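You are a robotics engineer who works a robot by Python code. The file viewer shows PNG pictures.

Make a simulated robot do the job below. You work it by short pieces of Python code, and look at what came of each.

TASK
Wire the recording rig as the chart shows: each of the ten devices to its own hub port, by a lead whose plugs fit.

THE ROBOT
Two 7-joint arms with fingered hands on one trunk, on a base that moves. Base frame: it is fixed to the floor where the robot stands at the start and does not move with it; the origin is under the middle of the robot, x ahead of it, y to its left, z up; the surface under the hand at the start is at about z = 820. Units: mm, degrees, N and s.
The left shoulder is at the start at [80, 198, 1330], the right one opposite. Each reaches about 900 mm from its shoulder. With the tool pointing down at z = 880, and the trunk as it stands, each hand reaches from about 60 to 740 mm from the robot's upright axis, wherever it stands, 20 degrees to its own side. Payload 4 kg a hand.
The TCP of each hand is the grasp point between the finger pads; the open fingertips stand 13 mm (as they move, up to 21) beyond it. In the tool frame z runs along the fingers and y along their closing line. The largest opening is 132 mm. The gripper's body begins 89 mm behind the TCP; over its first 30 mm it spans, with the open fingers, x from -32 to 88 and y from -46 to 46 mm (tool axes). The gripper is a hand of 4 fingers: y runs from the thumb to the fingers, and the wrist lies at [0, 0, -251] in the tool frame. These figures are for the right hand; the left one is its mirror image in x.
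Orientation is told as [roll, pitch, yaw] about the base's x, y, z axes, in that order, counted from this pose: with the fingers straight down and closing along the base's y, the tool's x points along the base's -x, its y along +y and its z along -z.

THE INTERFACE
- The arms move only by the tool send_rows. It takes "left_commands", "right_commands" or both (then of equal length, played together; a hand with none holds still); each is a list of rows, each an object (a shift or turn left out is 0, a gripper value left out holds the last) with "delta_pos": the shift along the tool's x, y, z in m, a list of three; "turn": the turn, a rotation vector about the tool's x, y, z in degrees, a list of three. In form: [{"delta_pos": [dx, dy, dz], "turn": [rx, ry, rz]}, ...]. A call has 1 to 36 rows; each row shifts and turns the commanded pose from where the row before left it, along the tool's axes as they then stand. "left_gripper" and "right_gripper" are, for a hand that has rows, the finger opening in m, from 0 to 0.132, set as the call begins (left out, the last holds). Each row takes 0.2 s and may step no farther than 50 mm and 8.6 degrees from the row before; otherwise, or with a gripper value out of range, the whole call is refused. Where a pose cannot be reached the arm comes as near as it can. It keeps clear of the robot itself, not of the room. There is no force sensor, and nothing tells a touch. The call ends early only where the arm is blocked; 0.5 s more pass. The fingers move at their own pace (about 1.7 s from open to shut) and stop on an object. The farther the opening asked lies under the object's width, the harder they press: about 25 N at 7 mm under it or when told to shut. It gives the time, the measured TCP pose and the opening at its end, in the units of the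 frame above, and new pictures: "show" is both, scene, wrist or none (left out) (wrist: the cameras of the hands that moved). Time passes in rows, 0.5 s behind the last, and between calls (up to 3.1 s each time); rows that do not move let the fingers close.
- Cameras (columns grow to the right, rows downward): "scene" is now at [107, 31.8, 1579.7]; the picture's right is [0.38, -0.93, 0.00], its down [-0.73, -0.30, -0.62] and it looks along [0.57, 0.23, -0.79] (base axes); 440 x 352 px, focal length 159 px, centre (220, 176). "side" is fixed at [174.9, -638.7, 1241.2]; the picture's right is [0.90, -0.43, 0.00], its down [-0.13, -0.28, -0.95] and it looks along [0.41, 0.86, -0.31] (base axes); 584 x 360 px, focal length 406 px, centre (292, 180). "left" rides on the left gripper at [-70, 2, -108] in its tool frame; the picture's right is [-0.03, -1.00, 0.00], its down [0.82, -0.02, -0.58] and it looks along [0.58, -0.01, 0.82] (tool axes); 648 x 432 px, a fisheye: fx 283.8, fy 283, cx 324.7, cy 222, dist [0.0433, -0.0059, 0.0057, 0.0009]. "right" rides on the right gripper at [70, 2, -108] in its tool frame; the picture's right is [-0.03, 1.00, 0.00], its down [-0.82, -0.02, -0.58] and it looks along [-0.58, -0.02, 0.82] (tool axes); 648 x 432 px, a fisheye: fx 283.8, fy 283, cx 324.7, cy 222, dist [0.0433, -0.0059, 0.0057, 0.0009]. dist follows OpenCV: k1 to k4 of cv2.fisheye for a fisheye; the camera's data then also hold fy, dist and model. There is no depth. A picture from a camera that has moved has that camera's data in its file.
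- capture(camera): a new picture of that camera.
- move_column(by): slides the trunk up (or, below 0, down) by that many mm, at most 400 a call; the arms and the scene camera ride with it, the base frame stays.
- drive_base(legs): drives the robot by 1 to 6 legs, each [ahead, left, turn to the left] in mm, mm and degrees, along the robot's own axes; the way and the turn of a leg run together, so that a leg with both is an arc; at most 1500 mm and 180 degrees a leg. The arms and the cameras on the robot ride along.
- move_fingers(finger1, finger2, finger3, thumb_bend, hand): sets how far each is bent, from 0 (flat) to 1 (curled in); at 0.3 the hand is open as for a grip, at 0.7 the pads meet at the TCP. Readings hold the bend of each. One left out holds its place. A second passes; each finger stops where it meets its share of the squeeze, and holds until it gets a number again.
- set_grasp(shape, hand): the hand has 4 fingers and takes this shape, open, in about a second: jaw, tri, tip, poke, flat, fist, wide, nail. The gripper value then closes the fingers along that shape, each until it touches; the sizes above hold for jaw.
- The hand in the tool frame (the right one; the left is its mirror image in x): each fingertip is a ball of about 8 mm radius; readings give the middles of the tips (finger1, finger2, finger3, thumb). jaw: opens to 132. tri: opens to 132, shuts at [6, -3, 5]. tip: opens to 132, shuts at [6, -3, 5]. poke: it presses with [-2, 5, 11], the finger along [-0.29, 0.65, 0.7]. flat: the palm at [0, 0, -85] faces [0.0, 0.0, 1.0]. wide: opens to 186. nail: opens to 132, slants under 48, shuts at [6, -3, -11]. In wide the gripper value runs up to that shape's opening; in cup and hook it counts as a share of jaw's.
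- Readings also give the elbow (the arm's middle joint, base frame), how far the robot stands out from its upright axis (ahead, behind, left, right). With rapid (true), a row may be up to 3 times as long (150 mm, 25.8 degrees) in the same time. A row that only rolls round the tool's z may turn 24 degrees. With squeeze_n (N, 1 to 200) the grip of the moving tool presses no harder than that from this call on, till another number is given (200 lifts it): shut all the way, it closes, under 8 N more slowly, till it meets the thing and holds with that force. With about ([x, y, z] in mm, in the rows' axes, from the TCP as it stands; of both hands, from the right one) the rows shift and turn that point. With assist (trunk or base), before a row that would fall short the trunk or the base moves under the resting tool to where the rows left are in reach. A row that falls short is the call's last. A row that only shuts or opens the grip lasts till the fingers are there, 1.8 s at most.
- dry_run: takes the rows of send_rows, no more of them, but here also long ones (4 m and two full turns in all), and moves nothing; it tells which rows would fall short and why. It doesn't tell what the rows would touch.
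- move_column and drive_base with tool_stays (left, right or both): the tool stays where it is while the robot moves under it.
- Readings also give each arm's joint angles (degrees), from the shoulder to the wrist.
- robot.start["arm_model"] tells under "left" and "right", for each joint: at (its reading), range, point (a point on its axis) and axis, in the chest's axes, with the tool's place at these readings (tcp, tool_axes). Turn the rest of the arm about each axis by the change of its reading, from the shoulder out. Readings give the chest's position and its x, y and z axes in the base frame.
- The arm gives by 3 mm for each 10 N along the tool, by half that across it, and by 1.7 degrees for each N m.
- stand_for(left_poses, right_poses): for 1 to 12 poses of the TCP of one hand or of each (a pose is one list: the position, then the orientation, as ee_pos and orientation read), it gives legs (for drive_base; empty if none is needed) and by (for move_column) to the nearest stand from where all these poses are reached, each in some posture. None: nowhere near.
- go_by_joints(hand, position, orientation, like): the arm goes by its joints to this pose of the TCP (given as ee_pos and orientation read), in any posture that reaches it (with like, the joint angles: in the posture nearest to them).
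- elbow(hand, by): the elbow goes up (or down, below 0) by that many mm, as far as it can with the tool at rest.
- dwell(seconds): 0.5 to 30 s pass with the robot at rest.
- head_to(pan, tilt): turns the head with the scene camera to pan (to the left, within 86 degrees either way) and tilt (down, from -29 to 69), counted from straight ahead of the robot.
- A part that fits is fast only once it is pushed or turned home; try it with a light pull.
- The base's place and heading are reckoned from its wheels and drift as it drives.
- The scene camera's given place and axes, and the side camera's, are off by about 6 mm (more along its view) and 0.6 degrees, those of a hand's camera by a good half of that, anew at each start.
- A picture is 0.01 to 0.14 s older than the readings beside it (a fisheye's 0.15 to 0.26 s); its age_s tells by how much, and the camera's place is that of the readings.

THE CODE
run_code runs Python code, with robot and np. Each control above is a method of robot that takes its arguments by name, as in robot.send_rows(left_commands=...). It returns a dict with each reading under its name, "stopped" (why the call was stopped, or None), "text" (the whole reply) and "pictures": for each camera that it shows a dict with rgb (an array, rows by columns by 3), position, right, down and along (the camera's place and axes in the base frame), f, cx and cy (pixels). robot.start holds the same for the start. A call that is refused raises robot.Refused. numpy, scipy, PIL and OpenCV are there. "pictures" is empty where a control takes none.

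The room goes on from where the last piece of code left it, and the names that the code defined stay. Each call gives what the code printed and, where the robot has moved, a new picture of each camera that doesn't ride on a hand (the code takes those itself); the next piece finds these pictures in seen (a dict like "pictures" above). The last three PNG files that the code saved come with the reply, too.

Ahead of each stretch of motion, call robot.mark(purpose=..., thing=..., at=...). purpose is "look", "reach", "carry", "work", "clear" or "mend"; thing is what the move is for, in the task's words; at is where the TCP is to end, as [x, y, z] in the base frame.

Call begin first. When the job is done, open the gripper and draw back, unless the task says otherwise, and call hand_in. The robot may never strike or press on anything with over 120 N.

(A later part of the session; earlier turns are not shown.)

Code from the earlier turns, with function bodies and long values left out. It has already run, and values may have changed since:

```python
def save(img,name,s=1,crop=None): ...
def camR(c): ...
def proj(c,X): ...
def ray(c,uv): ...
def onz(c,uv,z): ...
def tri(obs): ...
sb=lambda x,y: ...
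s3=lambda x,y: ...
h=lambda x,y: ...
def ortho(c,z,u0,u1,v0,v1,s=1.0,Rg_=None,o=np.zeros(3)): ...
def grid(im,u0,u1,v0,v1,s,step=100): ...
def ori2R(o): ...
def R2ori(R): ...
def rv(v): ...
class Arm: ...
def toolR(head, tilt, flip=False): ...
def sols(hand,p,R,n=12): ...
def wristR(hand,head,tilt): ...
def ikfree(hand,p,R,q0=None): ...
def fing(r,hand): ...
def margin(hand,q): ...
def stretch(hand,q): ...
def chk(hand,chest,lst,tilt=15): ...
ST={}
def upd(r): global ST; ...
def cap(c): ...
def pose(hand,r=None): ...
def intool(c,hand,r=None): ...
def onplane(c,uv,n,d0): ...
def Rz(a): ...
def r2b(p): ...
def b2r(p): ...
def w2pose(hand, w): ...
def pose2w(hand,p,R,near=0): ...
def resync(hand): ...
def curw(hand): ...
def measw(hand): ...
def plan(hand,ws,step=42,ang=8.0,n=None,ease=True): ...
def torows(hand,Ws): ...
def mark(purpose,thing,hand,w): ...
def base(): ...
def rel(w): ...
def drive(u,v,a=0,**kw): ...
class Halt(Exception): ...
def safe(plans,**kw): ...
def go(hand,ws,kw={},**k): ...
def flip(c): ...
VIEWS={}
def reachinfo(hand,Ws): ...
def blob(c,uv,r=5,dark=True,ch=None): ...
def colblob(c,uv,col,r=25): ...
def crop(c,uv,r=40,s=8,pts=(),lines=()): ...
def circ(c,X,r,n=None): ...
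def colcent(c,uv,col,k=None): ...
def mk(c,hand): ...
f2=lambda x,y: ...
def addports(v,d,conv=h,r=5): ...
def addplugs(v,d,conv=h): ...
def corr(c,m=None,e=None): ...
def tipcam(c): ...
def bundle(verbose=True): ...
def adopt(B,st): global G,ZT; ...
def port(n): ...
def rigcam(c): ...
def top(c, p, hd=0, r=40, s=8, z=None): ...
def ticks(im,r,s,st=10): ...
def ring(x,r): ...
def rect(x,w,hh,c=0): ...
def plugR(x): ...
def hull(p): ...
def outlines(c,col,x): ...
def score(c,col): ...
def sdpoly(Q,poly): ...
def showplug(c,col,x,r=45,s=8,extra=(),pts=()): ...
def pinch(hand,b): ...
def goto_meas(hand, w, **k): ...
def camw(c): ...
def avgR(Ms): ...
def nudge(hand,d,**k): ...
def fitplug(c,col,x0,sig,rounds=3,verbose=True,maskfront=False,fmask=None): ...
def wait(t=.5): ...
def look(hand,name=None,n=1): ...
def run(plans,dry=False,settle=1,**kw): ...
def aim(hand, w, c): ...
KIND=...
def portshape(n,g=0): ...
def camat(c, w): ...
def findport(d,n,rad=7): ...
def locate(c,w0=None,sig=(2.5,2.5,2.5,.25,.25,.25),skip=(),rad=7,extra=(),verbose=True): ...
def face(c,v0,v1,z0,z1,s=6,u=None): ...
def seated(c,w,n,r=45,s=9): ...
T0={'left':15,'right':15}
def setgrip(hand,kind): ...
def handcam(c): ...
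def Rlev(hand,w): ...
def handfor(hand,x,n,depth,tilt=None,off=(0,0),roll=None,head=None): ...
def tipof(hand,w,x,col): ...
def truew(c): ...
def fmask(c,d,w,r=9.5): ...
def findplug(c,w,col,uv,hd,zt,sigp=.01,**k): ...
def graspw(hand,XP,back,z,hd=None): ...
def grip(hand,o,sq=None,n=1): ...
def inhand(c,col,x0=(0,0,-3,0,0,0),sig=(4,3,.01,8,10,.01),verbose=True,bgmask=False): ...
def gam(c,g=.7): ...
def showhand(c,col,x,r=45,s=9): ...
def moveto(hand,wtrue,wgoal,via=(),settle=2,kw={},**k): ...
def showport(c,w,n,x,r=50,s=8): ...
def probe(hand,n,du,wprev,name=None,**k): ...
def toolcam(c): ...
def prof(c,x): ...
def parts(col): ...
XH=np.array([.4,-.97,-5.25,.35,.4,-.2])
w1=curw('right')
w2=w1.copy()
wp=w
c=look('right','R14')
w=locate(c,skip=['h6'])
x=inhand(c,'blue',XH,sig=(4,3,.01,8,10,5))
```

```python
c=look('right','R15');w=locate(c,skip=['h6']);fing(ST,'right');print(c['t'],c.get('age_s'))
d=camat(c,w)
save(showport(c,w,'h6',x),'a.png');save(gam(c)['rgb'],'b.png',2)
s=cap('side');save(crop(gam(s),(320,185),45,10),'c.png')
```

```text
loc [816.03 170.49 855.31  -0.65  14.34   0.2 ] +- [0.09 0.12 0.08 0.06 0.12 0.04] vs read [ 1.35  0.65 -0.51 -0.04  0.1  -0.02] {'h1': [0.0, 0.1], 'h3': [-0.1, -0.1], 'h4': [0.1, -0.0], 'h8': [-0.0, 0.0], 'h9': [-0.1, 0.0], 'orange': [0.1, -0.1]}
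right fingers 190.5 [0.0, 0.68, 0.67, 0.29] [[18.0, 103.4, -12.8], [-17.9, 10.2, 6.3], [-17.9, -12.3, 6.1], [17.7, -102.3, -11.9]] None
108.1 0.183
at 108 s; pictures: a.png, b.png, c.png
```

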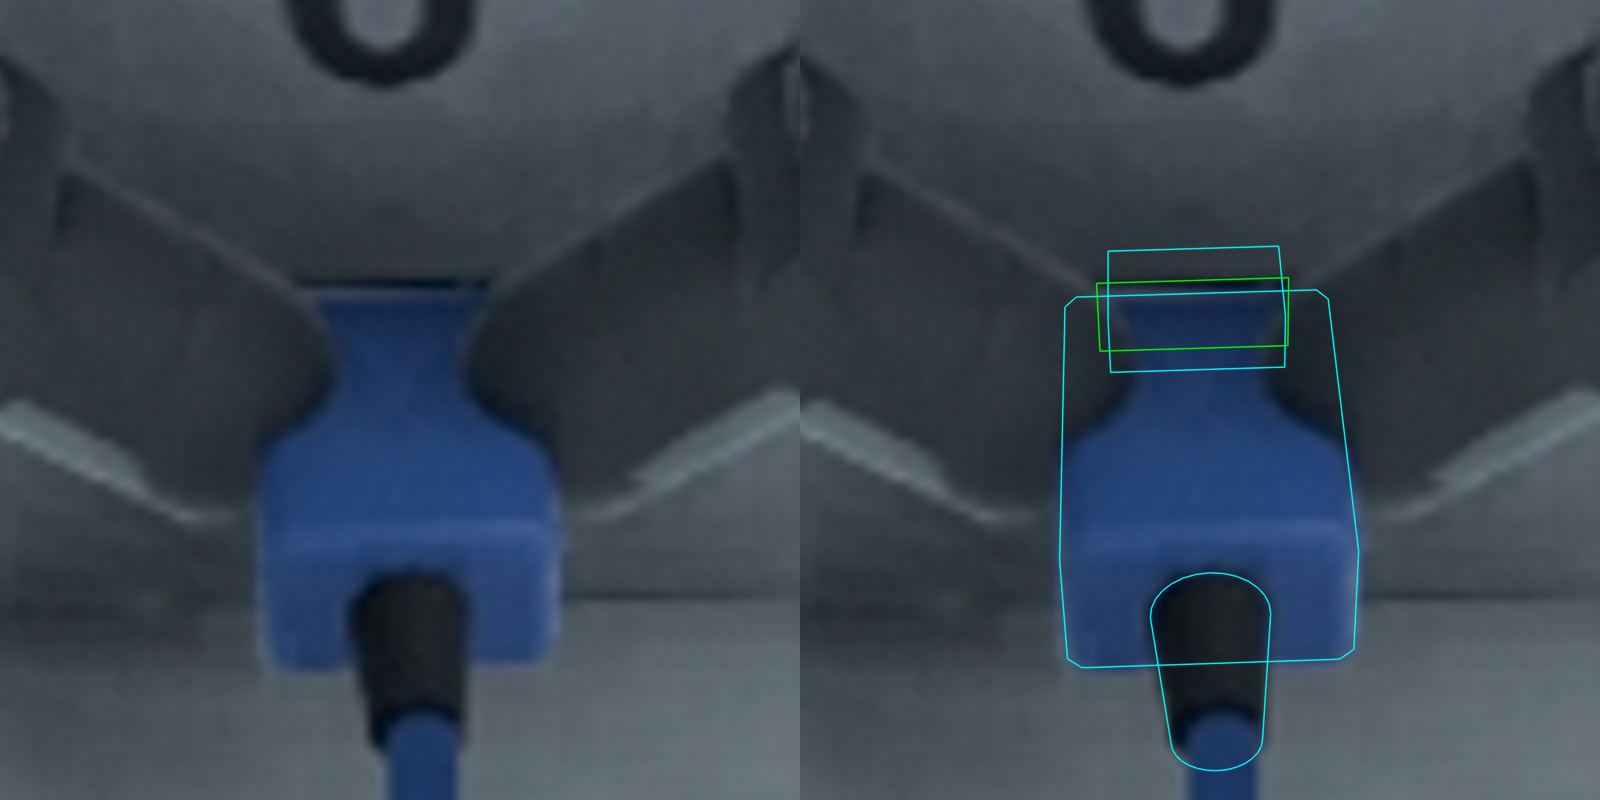

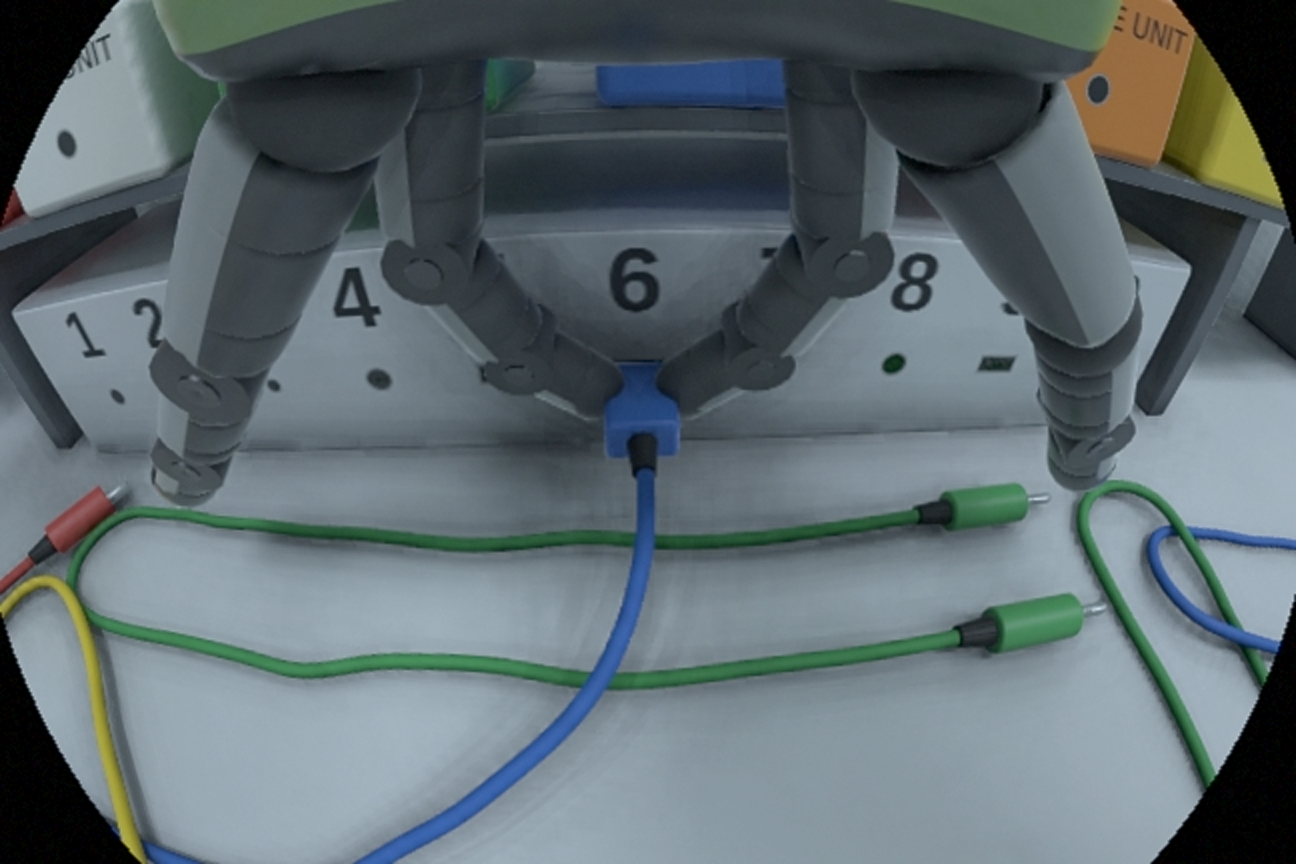

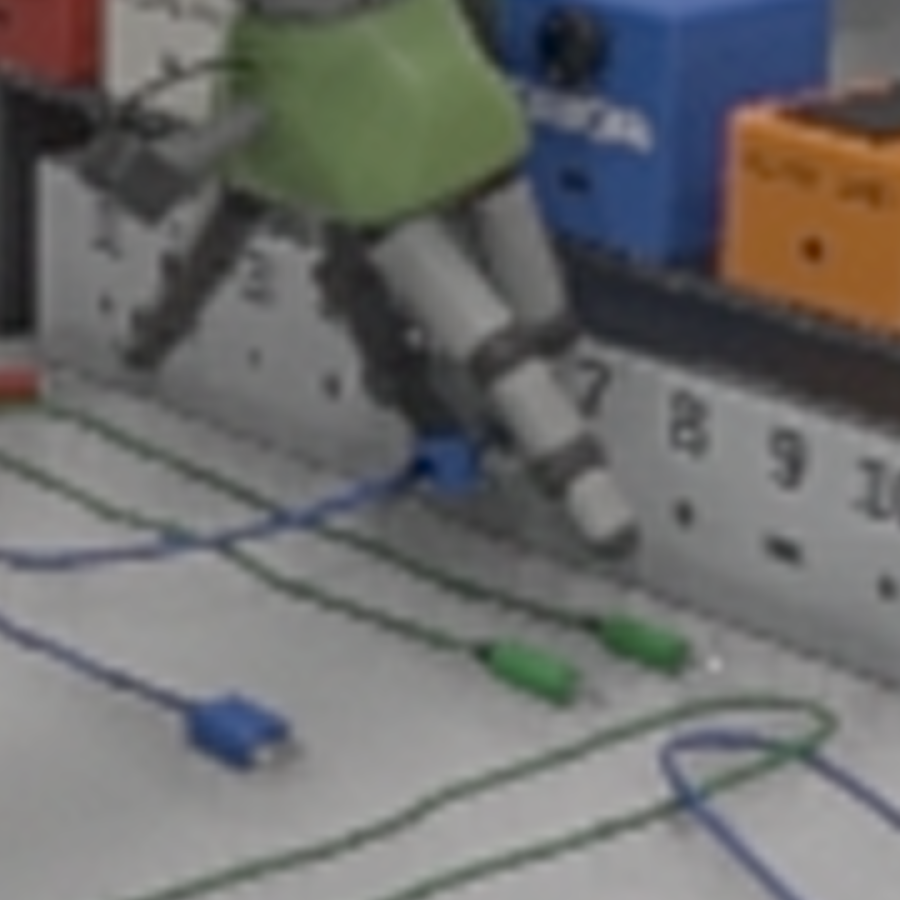

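```python
for nm in ['R11','R12','R13','R14']:
    c=VIEWS[nm];w_=locate(c,skip=['h6'],verbose=False);x_=inhand(c,'blue',XH,sig=(6,3,6,8,10,5),verbose=False)
    print(nm,x_,tipof('right',w_,x_,'blue')-port('h6'),c['tips'][1:3].tolist())
ims=[crop(gam(VIEWS[nm],.5),(322,195),32,14) for nm in ['R13','R14']]
save(np.hstack(ims),'a.png')
print(list(VIEWS))
```

```text
R11 [-0.32 -1.02 -4.68  0.15  1.46 -0.89] [-2.6  1.1  0.8] [[-17.8, 13.6, 6.9], [-18.3, -14.6, 7.1]]
R12 [-0.4  -1.06 -4.77  0.34  4.41 -0.69] [-0.03  0.2   1.64] [[-17.8, 13.6, 6.9], [-18.3, -14.6, 7.1]]
R13 [-2.18 -0.96 -4.13  0.28 -1.82  0.06] [0.47 0.1  2.24] [[-17.8, 13.6, 6.9], [-18.3, -14.6, 7.1]]
R14 [-6.51 -0.92 -2.93  0.45  1.75 -0.51] [ 1.75 -0.21  2.09] [[-17.9, 10.2, 6.3], [-17.9, -12.3, 6.1]]
['R2', 'L2', 'L3', 'R3', 'R0', 'L0', 'L1', 'S', 'L4', 'L5', 'L6', 'L7', 'L8', 'L9', 'L10', 'L11', 'L12', 'L13', 'L14', 'L15', 'L16', 'L17', 'L18', 'L19', 'L20', 'L21', 'L22', 'L23', 'L24', 'L25', 'L26', 'L27', 'L28', 'L29', 'L30', 'L31', 'L32', 'L33', 'L34', 'L35', 'L36', 'L37', 'R4', 'R5', 'R6', 'R7', 'R7b', 'R8', 'R9', 'R10', 'R11', 'R12', 'R13', 'R14', 'R15']
at 108 s; pictures: a.png
```

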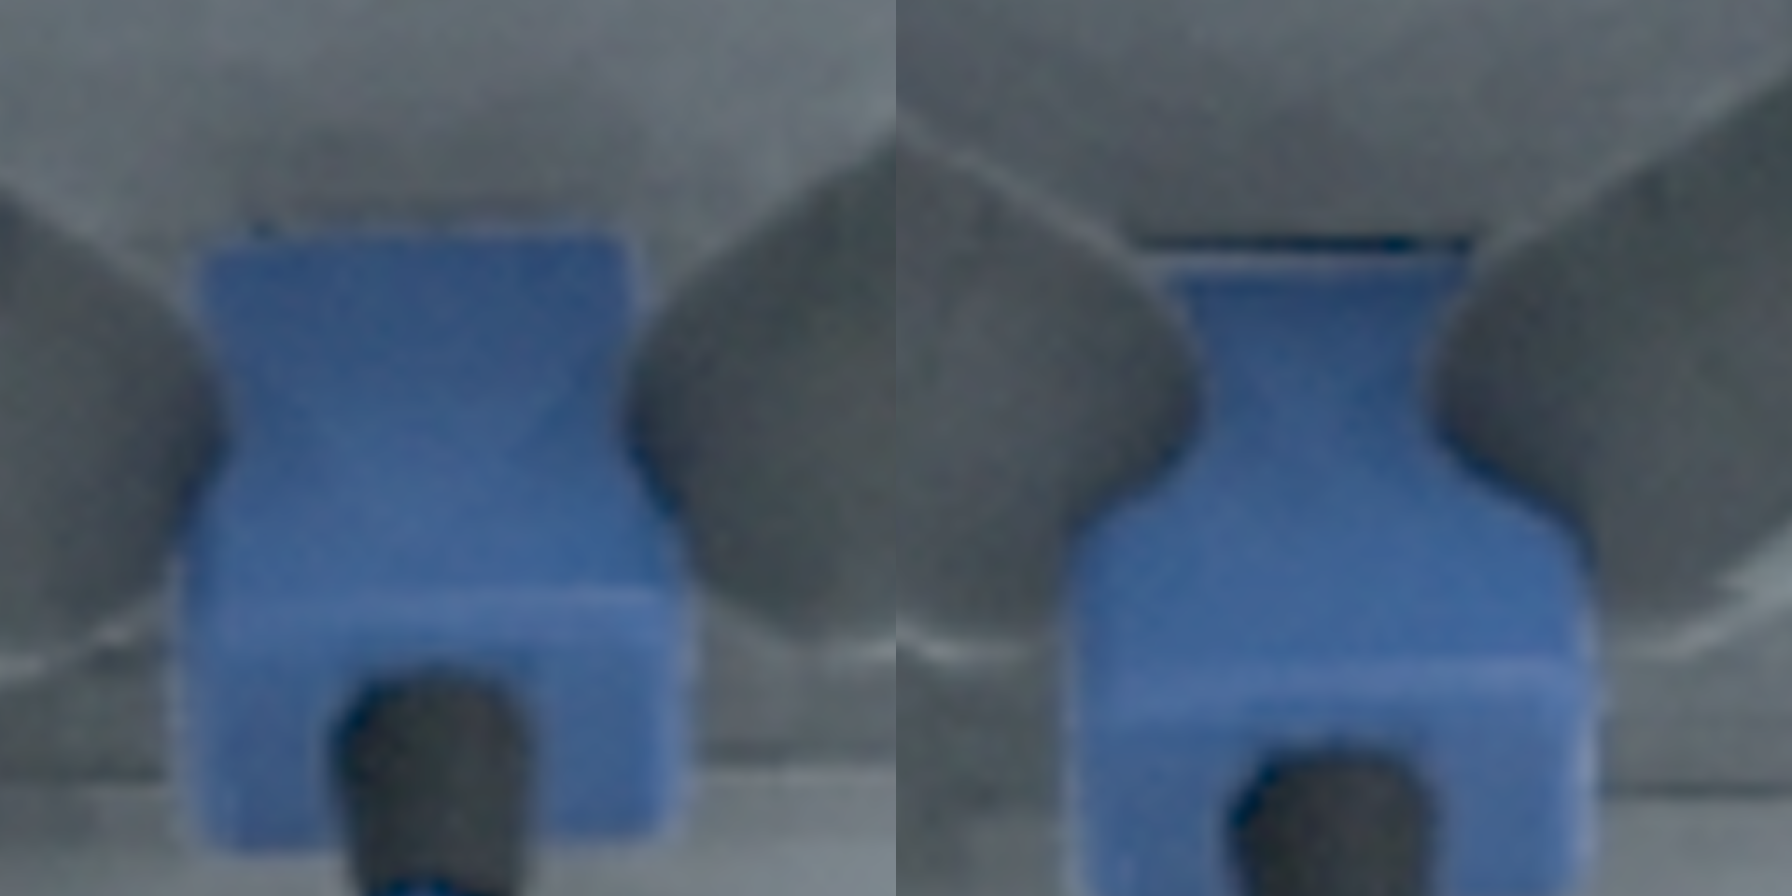

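```python
c=VIEWS['R14'];w=locate(c,skip=['h6'],verbose=False)
w2=curw('right');w2[0]+=3.2;w2[2]-=.5
go('right',[w2],step=2,kw=dict(settle=1))
wp=w;c=look('right','R16');w=locate(c,skip=['h6']);x=inhand(c,'blue',[-6.5,-.9,-3,.4,1.7,0],sig=(6,3,6,8,10,5))
print(tipof('right',w,x,'blue')-port('h6'),w-wp,w-curw('right'));fing(ST,'right')
save(np.hstack([crop(gam(VIEWS[nm],.5),(322,195),45,10) for nm in ['R14','R16']]),'a.png')
```

```text
right t 109.3 w [816.7  169.04 857.13  -0.61  14.4    0.19] err [-1.95 -0.06  0.34 -0.39 -0.09 -0.21] q [-18  -2  44  63 140 110  73]
loc [819.44 170.77 855.94  -0.64  14.46   0.21] +- [0.08 0.11 0.07 0.06 0.12 0.04] vs read [ 0.51  1.49 -0.44 -0.17 -0.02 -0.07] {'h1': [0.1, 0.1], 'h3': [-0.1, -0.1], 'h4': [0.2, 0.0], 'h8': [-0.0, 0.0], 'h9': [-0.1, 0.1], 'orange': [0.0, -0.1]}
inhand [-9.92 -0.83 -2.45 -0.17 -0.43  0.05] gap 8.2 tips y 186.5 ctr y 207.4 cord 1 rms 0.056
[ 1.77 -0.04  2.46] [3.42 0.27 0.62 0.01 0.12 0.01] [ 0.79  1.67 -0.86 -0.42 -0.03 -0.19]
right fingers 190.3 [0.0, 0.68, 0.67, 0.31] [[18.0, 103.4, -12.8], [-17.9, 10.2, 6.3], [-17.9, -12.3, 6.1], [17.7, -102.3, -11.9]] None
at 110 s; pictures: scene, side, a.png
```

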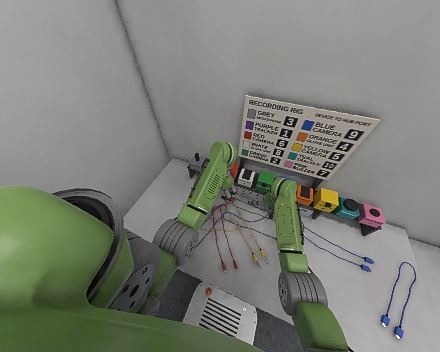

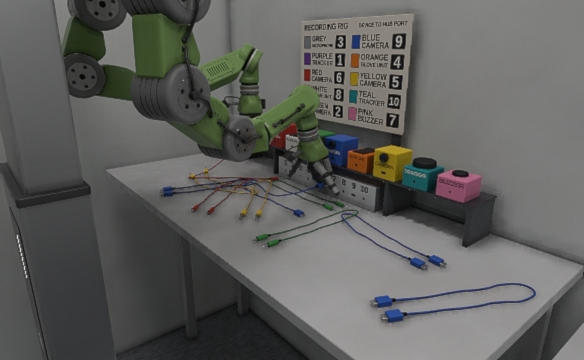

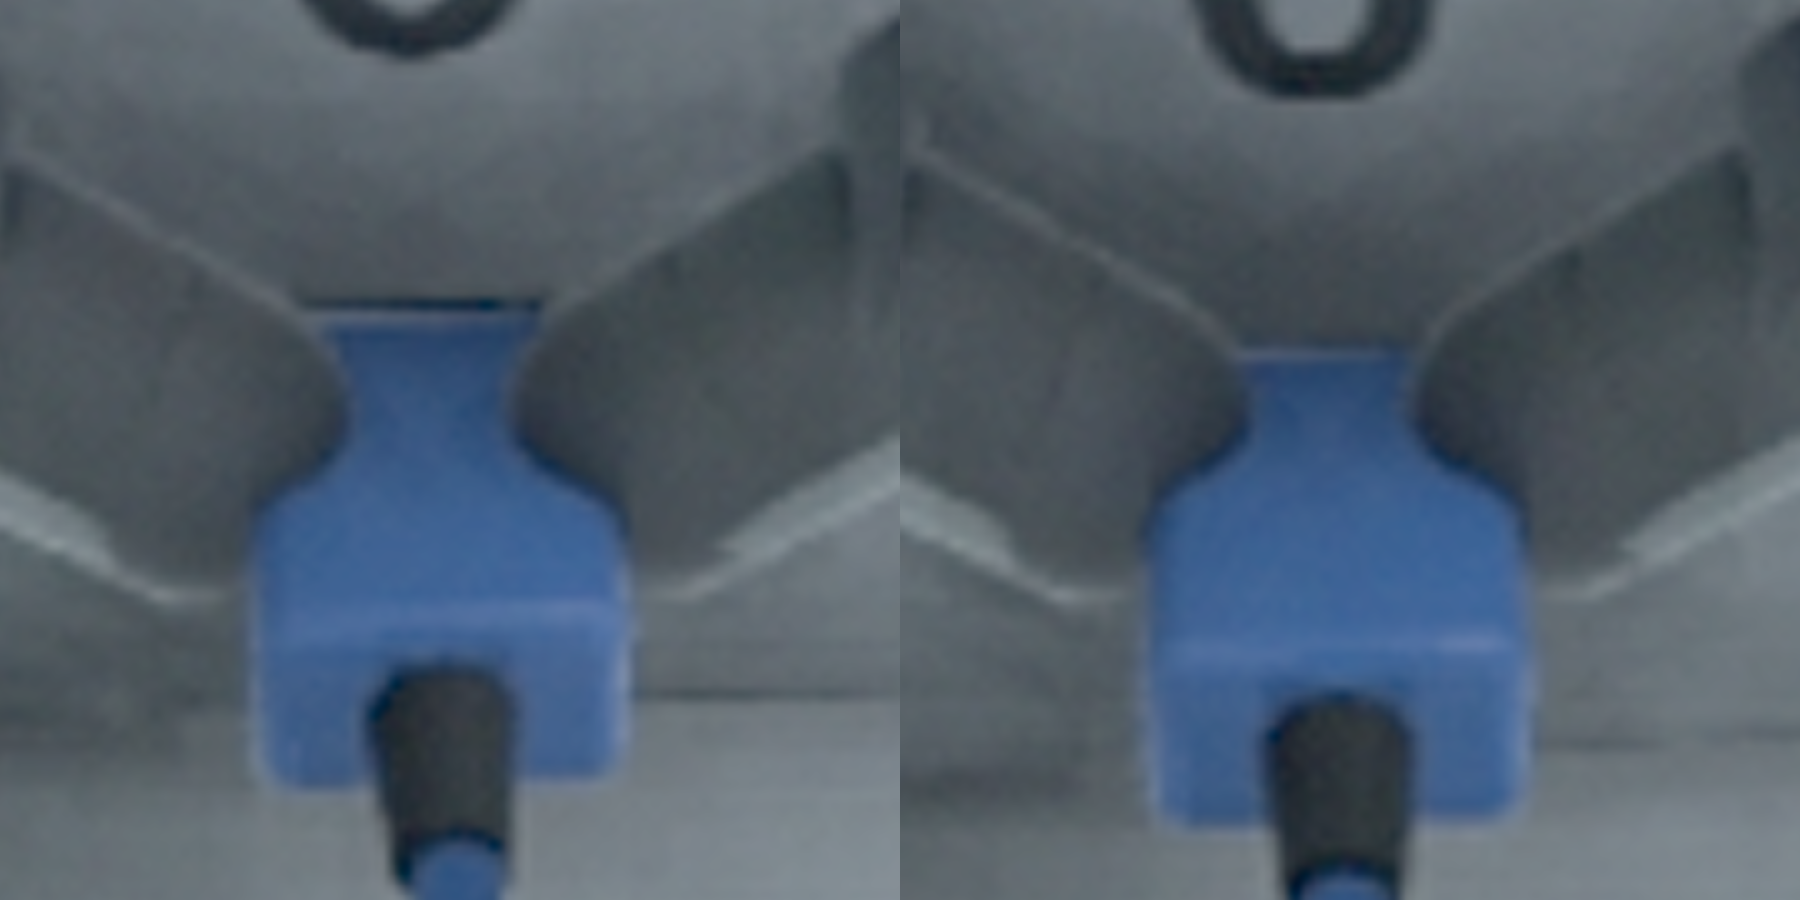

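```python
robot.mark(purpose='mend',thing='blue lead plug in hub port 6',at=w2pose('right',curw('right')-[16,0,3,0,0,0])[0].round().tolist())
pinch('right',.63)
c=look('right','R17');w=locate(c,skip=['h6']);x=inhand(c,'blue',x,sig=(6,3,6,8,10,5))
print(tipof('right',w,x,'blue')-port('h6'),w-curw('right'))
save(np.hstack([crop(gam(VIEWS[nm],.5),(322,195),45,10) for nm in ['R16','R17']]),'a.png')
cl=look('left','L38');save(gam(cl)['rgb'],'b.png',2)
```

```text
right fingers 191.2 [0.0, 0.63, 0.63, 0.19] [[18.0, 103.4, -12.8], [-17.5, 19.5, 4.4], [-18.1, -20.4, 4.9], [17.4, -103.4, -12.0]] None
loc [820.37 170.91 855.82  -0.61  14.49   0.19] +- [0.1  0.12 0.08 0.06 0.14 0.04] vs read [ 1.13  1.34 -0.71 -0.18 -0.01 -0.08] {'h1': [0.0, 0.1], 'h3': [-0.1, -0.1], 'h4': [0.1, -0.0], 'h8': [-0.0, 0.1], 'orange': [0.0, -0.0]}
inhand [-10.65  -0.91  -2.55   0.04  -0.58   0.92] gap 24.2 tips y 191.4 ctr y 208.5 cord 1 rms 0.051
[1.96 0.12 2.2 ] [ 1.73  1.81 -0.98 -0.39  0.   -0.22]
at 111 s; pictures: scene, side, a.png, b.png
```

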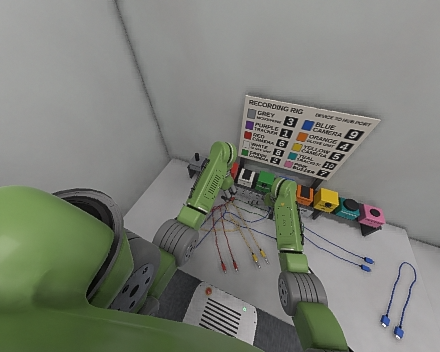

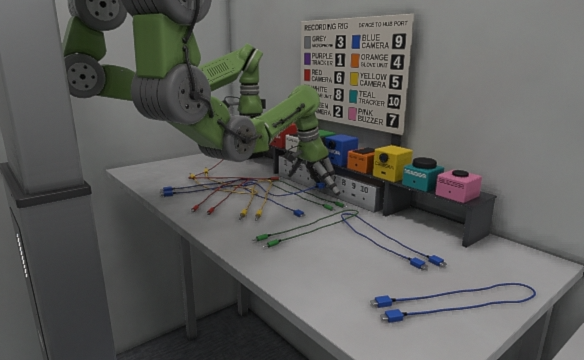

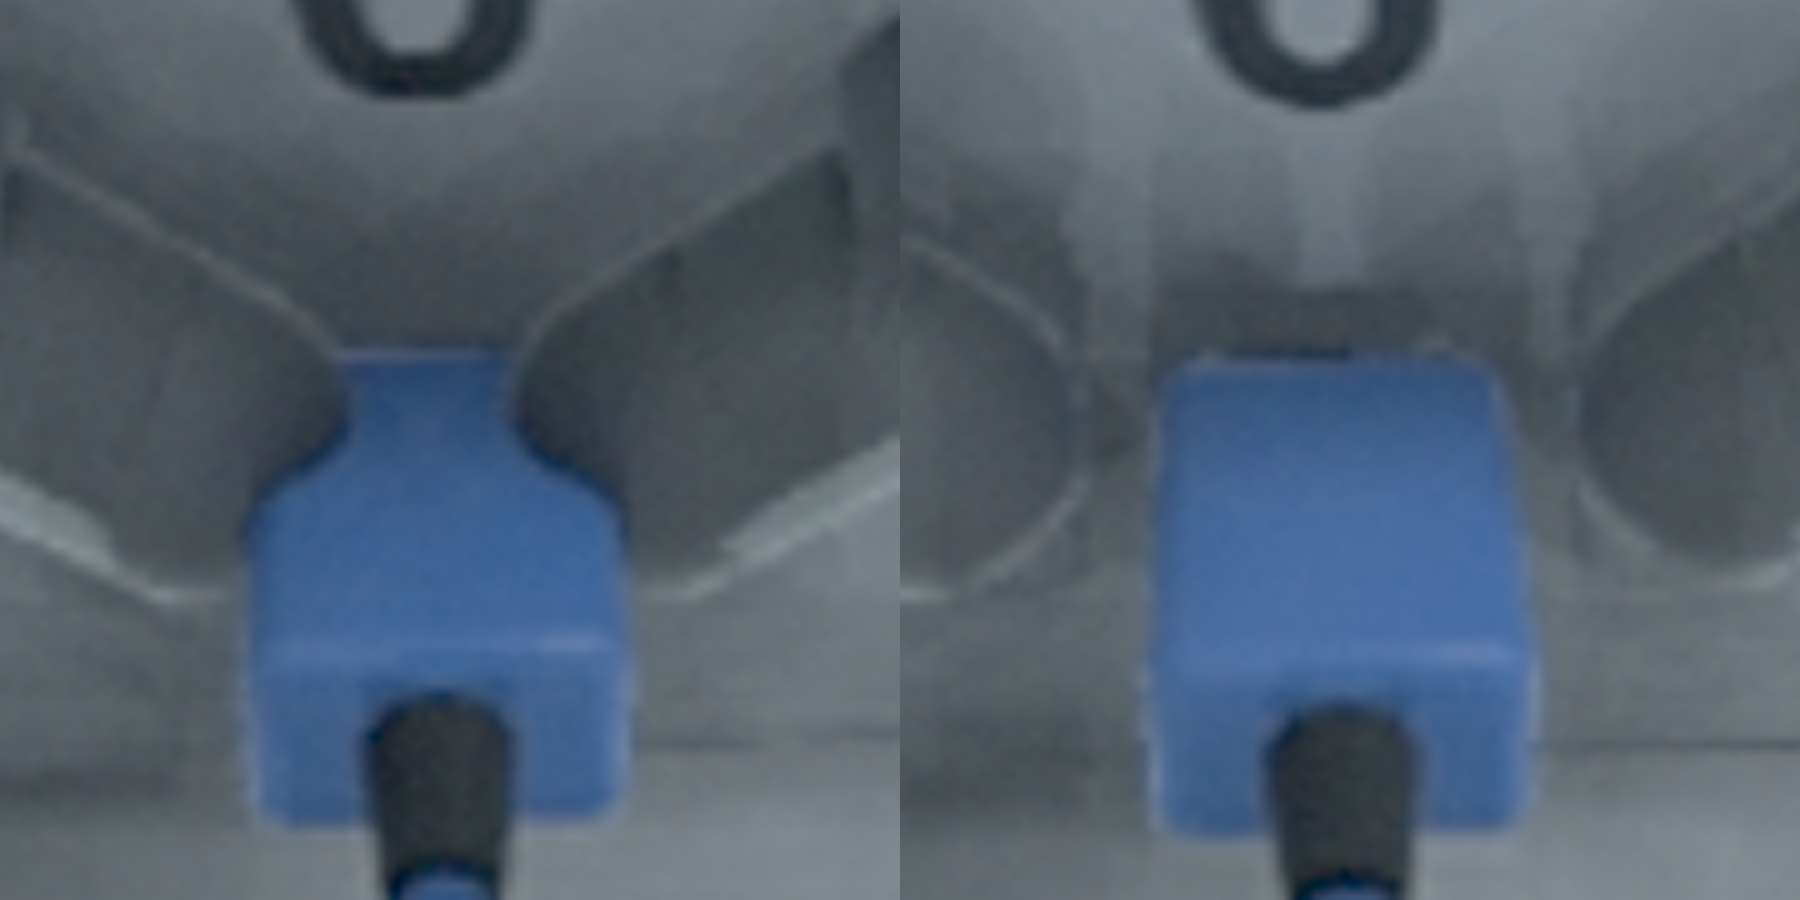

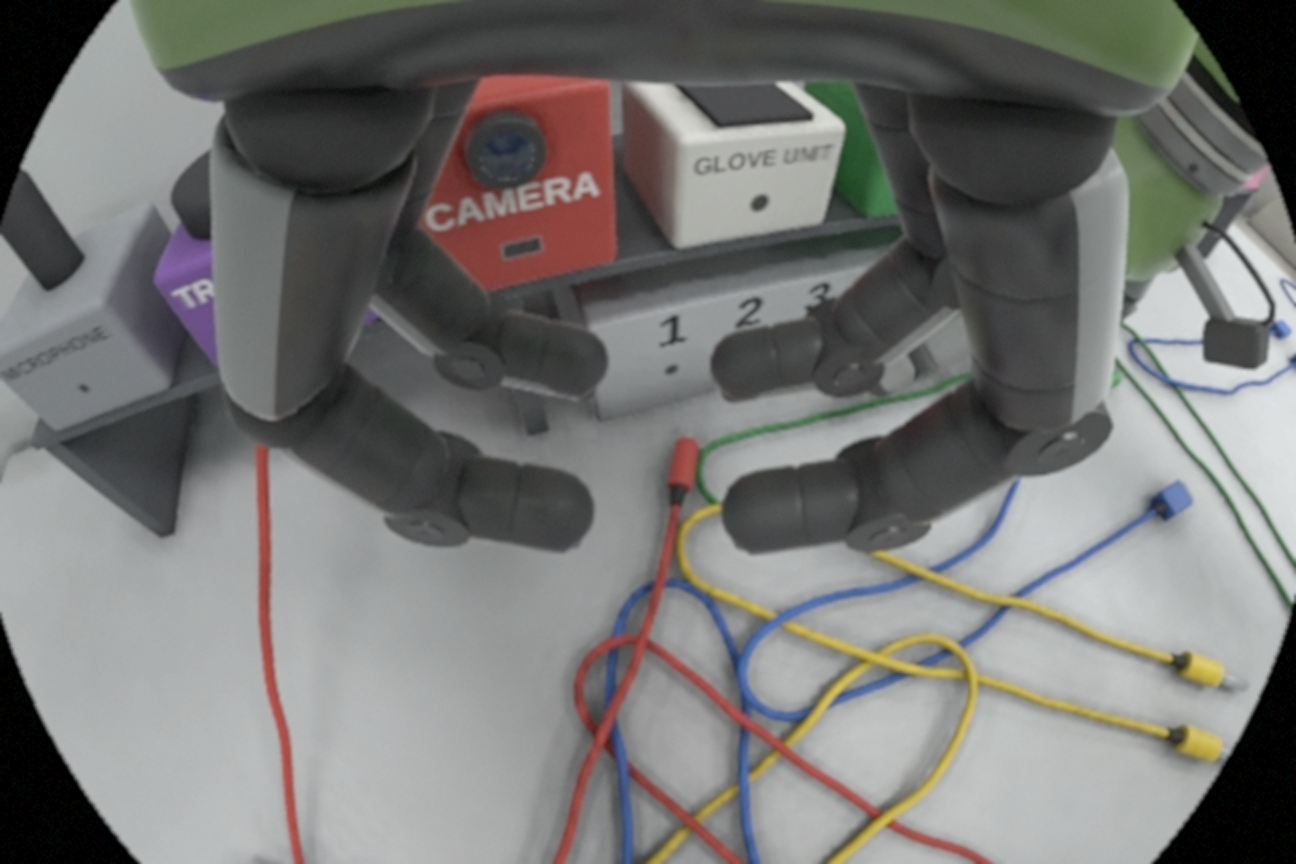

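```python
wg=np.r_[port('h6')+[-3.5-13-7.5,0,2.0],0,15,0]
moveto('right',w,wg,settle=1,step=10)
pinch('right',.74)
c=look('right','R18');w=locate(c,skip=['h6']);x=inhand(c,'blue',[7.5,0,-2,0,0,0],sig=(6,3,6,8,10,5))
print(tipof('right',w,x,'blue')-port('h6'),w-curw('right'))
save(seated(c,w,'h6'),'a.png')
```

```text
right t 112.0 w [802.96 170.49 852.3    0.54  14.9    0.  ] err [-0.03  2.5  -1.44  0.15 -0.1  -0.22] q [-19  -6  44  66 140 110  72]
right fingers 187.3 [0.0, 0.66, 0.66, 0.26] [[18.0, 103.4, -12.8], [-17.7, 15.4, 4.7], [-18.1, -14.7, 4.8], [17.6, -99.2, -10.9]] None
loc [804.43 170.12 852.12   0.45  14.87  -0.06] +- [0.12 0.14 0.12 0.07 0.13 0.04] vs read [ 1.79  2.01  0.01 -0.04 -0.07  0.13] {'h1': [0.1, 0.1], 'h4': [-0.0, -0.0], 'h8': [-0.0, -0.0], 'h9': [-0.0, 0.1], 'white': [-0.0, -0.1]}
inhand [ 5.28 -0.28  1.   -0.78 -1.33  0.51] gap 16.3 tips y 195.1 ctr y 184.0 cord 1 rms 0.067
[ 1.98 -0.03  1.81] [ 1.43  2.14 -1.62  0.06 -0.13 -0.28]
at 113 s; pictures: scene, side, a.png
```

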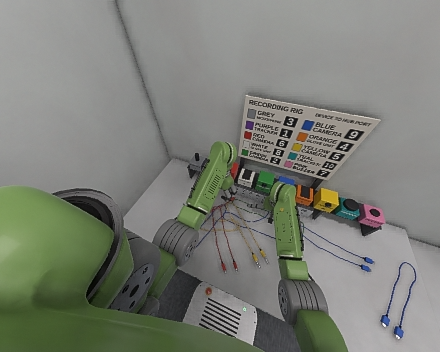

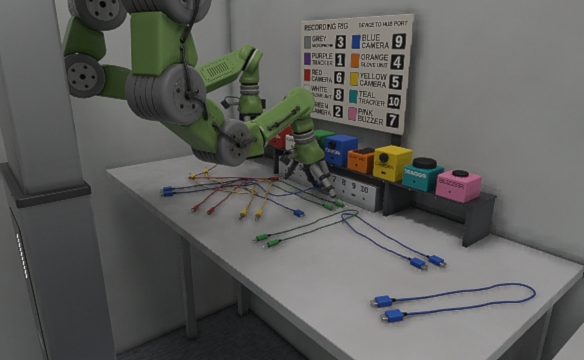

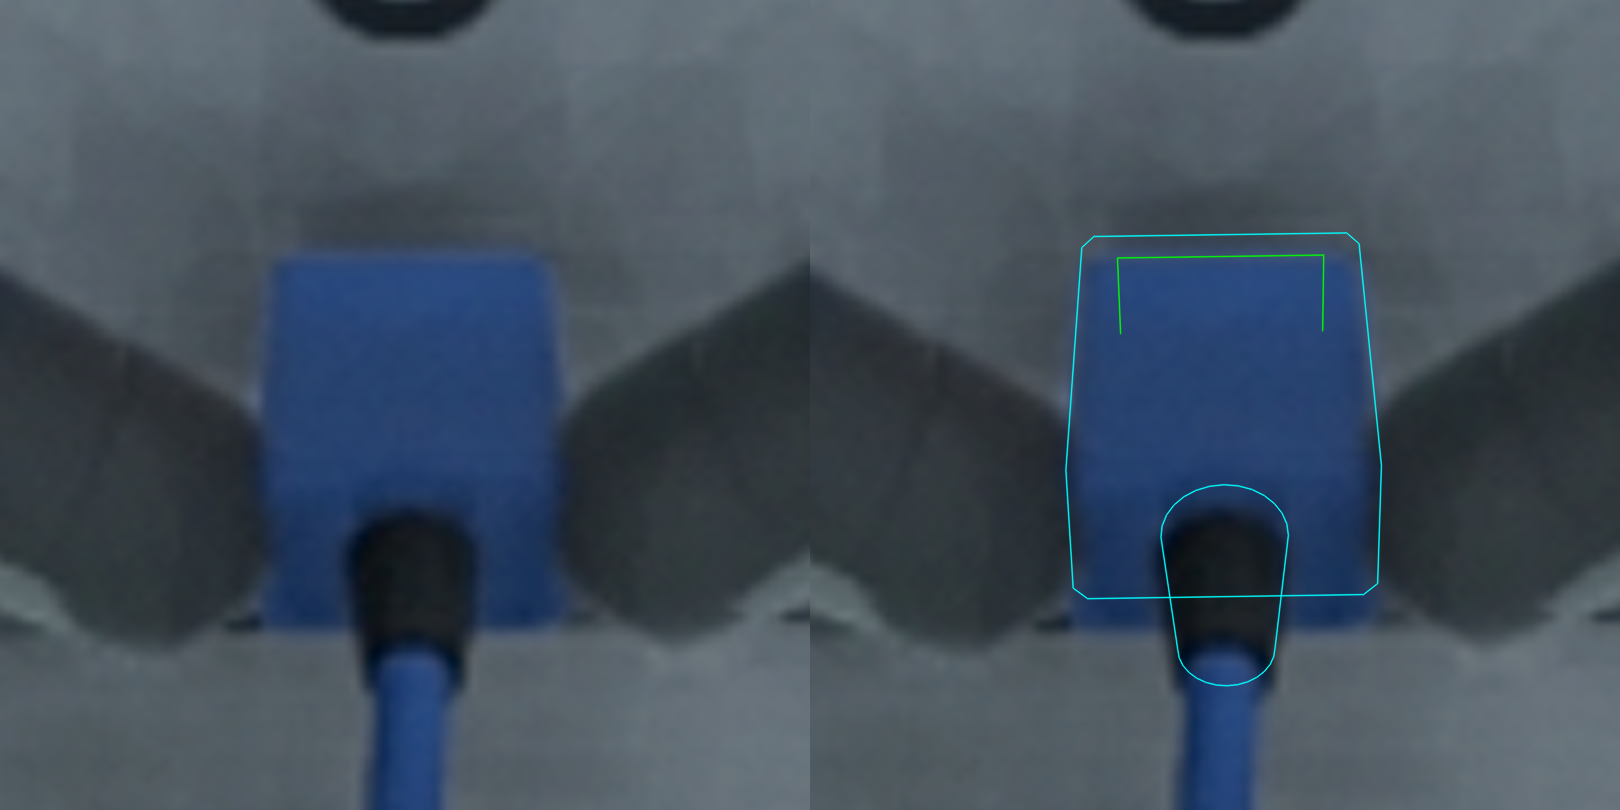

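```python
def depth(c,w,n,g0=0):
    col=KIND[n];hand=c['hand'];R=Rlev(hand,w);p=R.T@(port(n)-[13+g0,0,0]-w[:3])
    x=inhand(c,col,np.r_[p,-w[3],T0[hand]-w[4],-w[5]],sig=(6,3,.01,8,1,3),verbose=False)
    f=np.array(w[:3])+R@(x[:3]+plugR(x)[:,0]*13)-port(n);print(n,'front face off',f.round(2),'x',x,'gap %.1f'%c['gap']);return -f[0]
depth(c,w,'h6',3)
mark('work','blue lead plug into hub port 6','right',curw('right')+[6,0,0,0,0,0])
go('right',[curw('right')+[6,0,0,0,0,0]],step=2.5,kw=dict(settle=1))
wp=w;c=look('right','R19');w=locate(c,skip=['h6']);depth(c,w,'h6',2)
print(w-wp,w-curw('right'));fing(ST,'right')
save(seated(c,w,'h6'),'a.png')
```

```text
h6 front face off [-2.58  0.    0.04] x [ 8.71 -0.32 -1.33 -0.77  0.31  0.26] gap 16.4
right t 114.1 w [803.05 167.89 851.5    0.54  14.6    0.  ] err [-5.94 -0.09 -2.24  0.15 -0.4  -0.22] q [-18  -5  44  65 140 110  72]
loc [805.77 169.78 851.45   0.46  14.6   -0.05] +- [0.12 0.14 0.11 0.07 0.13 0.04] vs read [ 1.73  0.63  0.56 -0.04  0.02  0.04] {'h1': [0.1, 0.1], 'h4': [-0.0, 0.0], 'h8': [-0.0, -0.0], 'h9': [-0.0, 0.0], 'white': [-0.0, -0.1]}
h6 front face off [-2.93 -0.09  0.13] x [ 7.02 -0.17 -0.63 -0.3   0.94  0.34] gap 17.5
[ 1.35 -0.35 -0.67  0.01 -0.27  0.01] [-3.22  1.79 -2.29  0.07 -0.4  -0.27]
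right fingers 187.3 [0.0, 0.66, 0.66, 0.26] [[18.0, 103.4, -12.8], [-17.7, 15.4, 4.7], [-18.1, -14.7, 4.8], [17.6, -99.2, -10.9]] None
at 114 s; pictures: scene, side, a.png
```

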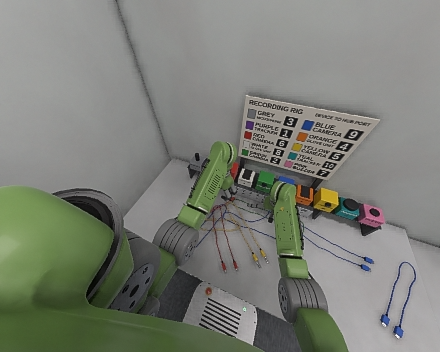

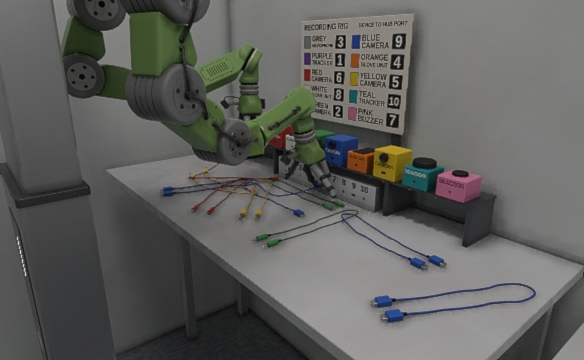

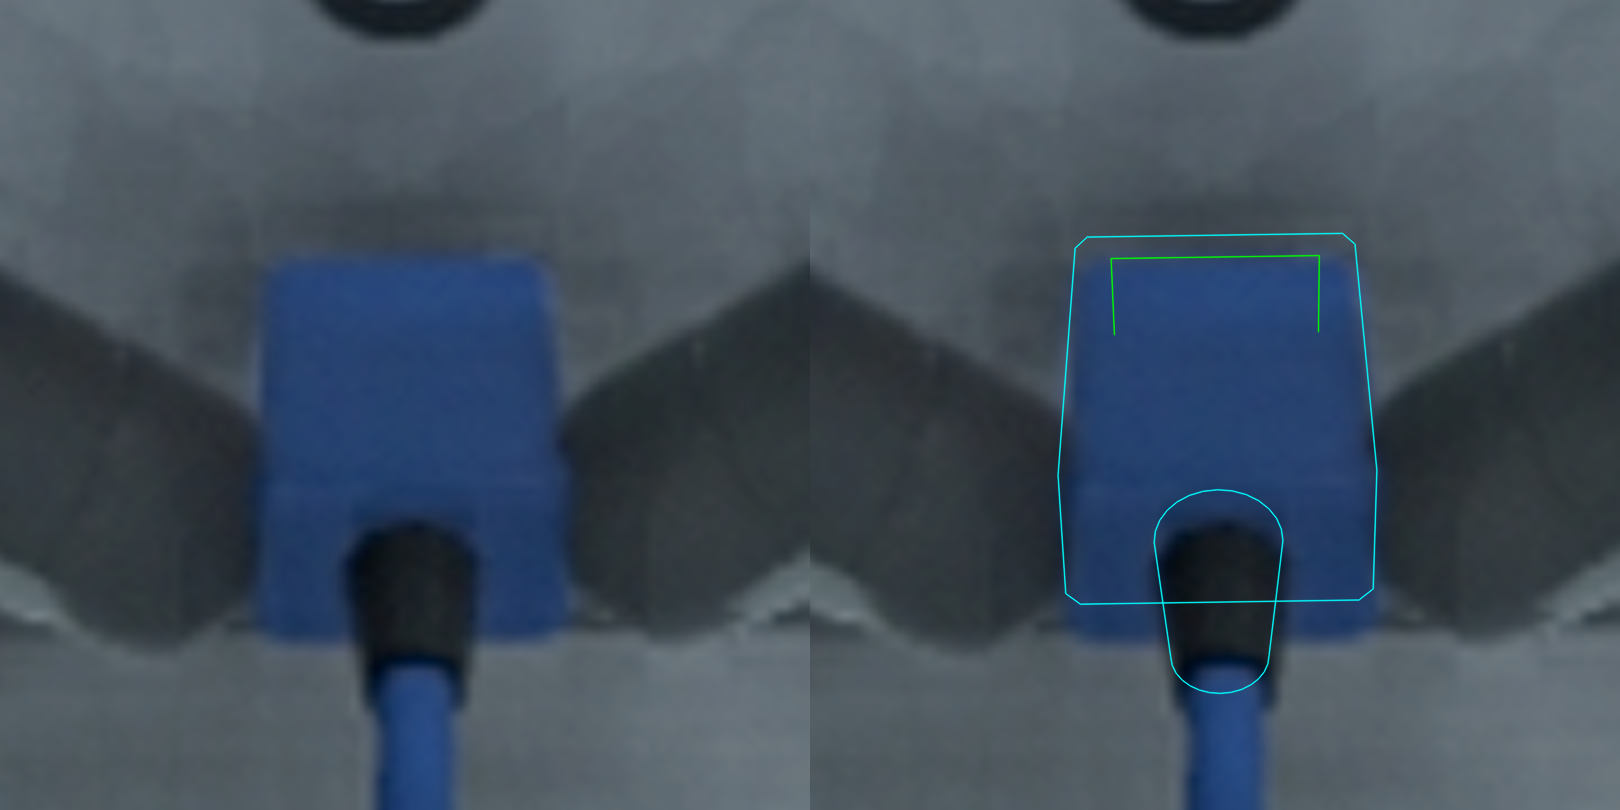

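```python
w0=curw('right')
go('right',[w0+[-4.8-1.3,0,0,0,0,0]],step=3.2,kw=dict(settle=1))
wp=w;c=look('right','R20');w=locate(c,skip=['h6']);depth(c,w,'h6',2)
print(w-wp,w-curw('right'));fing(ST,'right')
save(seated(c,w,'h6'),'a.png')
```

```text
right t 115.5 w [802.4  167.32 853.46   0.51  14.8   -0.1 ] err [-0.49 -0.66 -0.28  0.12 -0.2  -0.32] q [-18  -6  45  66 140 110  72]
loc [804.85 169.5  852.63   0.48  14.87  -0.08] +- [0.12 0.14 0.12 0.07 0.13 0.04] vs read [ 1.79  2.28 -0.25 -0.06 -0.1   0.1 ] {'h1': [0.1, 0.1], 'h4': [-0.1, 0.1], 'h8': [-0.0, -0.0], 'h9': [-0.0, 0.0], 'white': [-0.0, -0.1]}
h6 front face off [-1.71 -0.19 -0.12] x [ 9.17 -0.09 -1.85  0.01 -0.4   0.61] gap 16.7
[-0.93 -0.27  1.18  0.02  0.28 -0.02] [ 1.95  1.52 -1.11  0.09 -0.12 -0.29]
right fingers 187.3 [0.0, 0.66, 0.66, 0.26] [[18.0, 103.4, -12.8], [-17.7, 15.4, 4.7], [-18.1, -14.7, 4.8], [17.6, -99.2, -10.9]] None
at 116 s; pictures: scene, side, a.png
```

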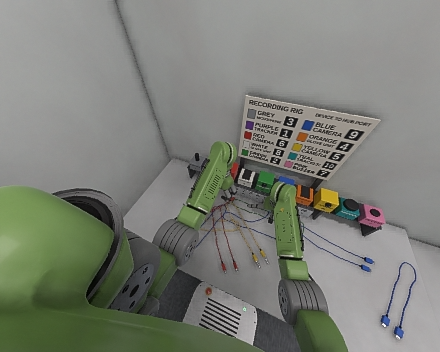

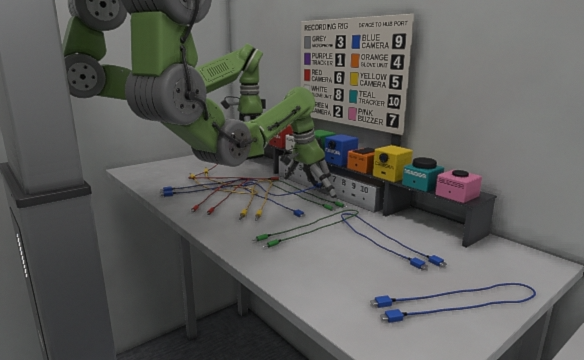

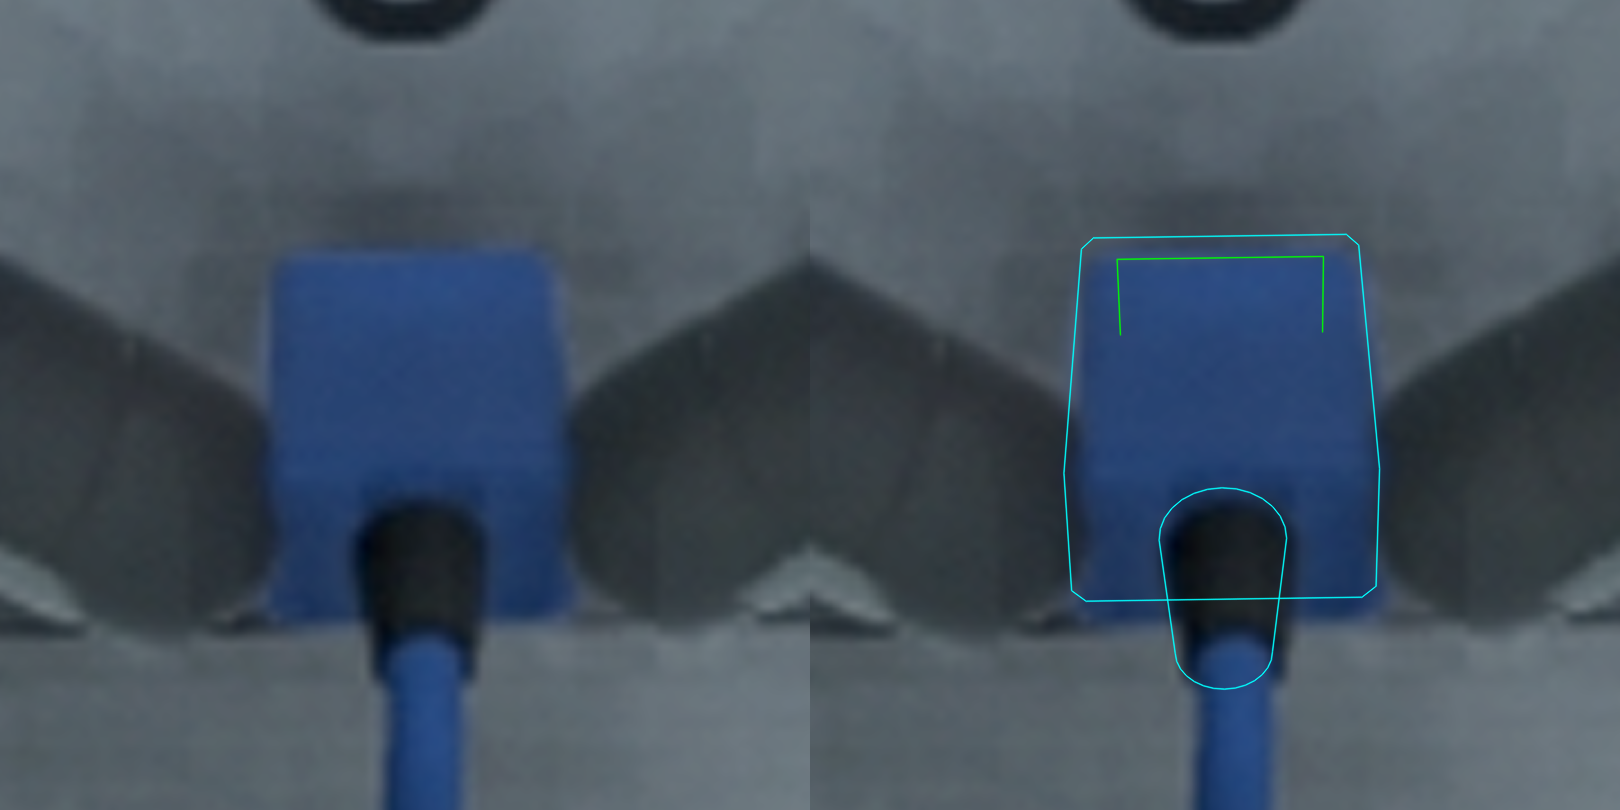

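```python
w0=curw('right')
go('right',[w0+[-1.4,0,0,0,0,0]],step=3.2,kw=dict(settle=2))
wp=w;c=look('right','R21');w=locate(c,skip=['h6']);depth(c,w,'h6',2)
print(w-wp,w-curw('right'));fing(ST,'right')
save(seated(c,w,'h6'),'a.png')
```

```text
right t 116.2 w [801.34 167.24 853.9    0.74  14.9    0.  ] err [-0.16 -0.74  0.16  0.35 -0.1  -0.22] q [-18  -6  45  66 140 110  72]
loc [804.29 168.67 852.85   0.56  14.91  -0.08] +- [0.12 0.14 0.12 0.07 0.13 0.04] vs read [ 1.77  1.08  0.37 -0.02 -0.01  0.04] {'h1': [0.1, 0.1], 'h4': [-0.0, 0.0], 'h8': [-0.0, -0.0], 'h9': [-0.0, 0.0], 'white': [-0.0, -0.1]}
h6 front face off [-1.68 -0.41 -0.23] x [ 9.76  0.2  -2.07  1.33 -0.93 -0.31] gap 16.0
[-0.56 -0.83  0.22  0.07  0.04 -0.  ] [ 2.79  0.69 -0.89  0.17 -0.08 -0.3 ]
right fingers 187.3 [0.0, 0.66, 0.66, 0.26] [[18.0, 103.4, -12.8], [-17.7, 15.4, 4.7], [-18.1, -14.7, 4.8], [17.6, -99.2, -10.9]] None
at 116 s; pictures: scene, side, a.png
```

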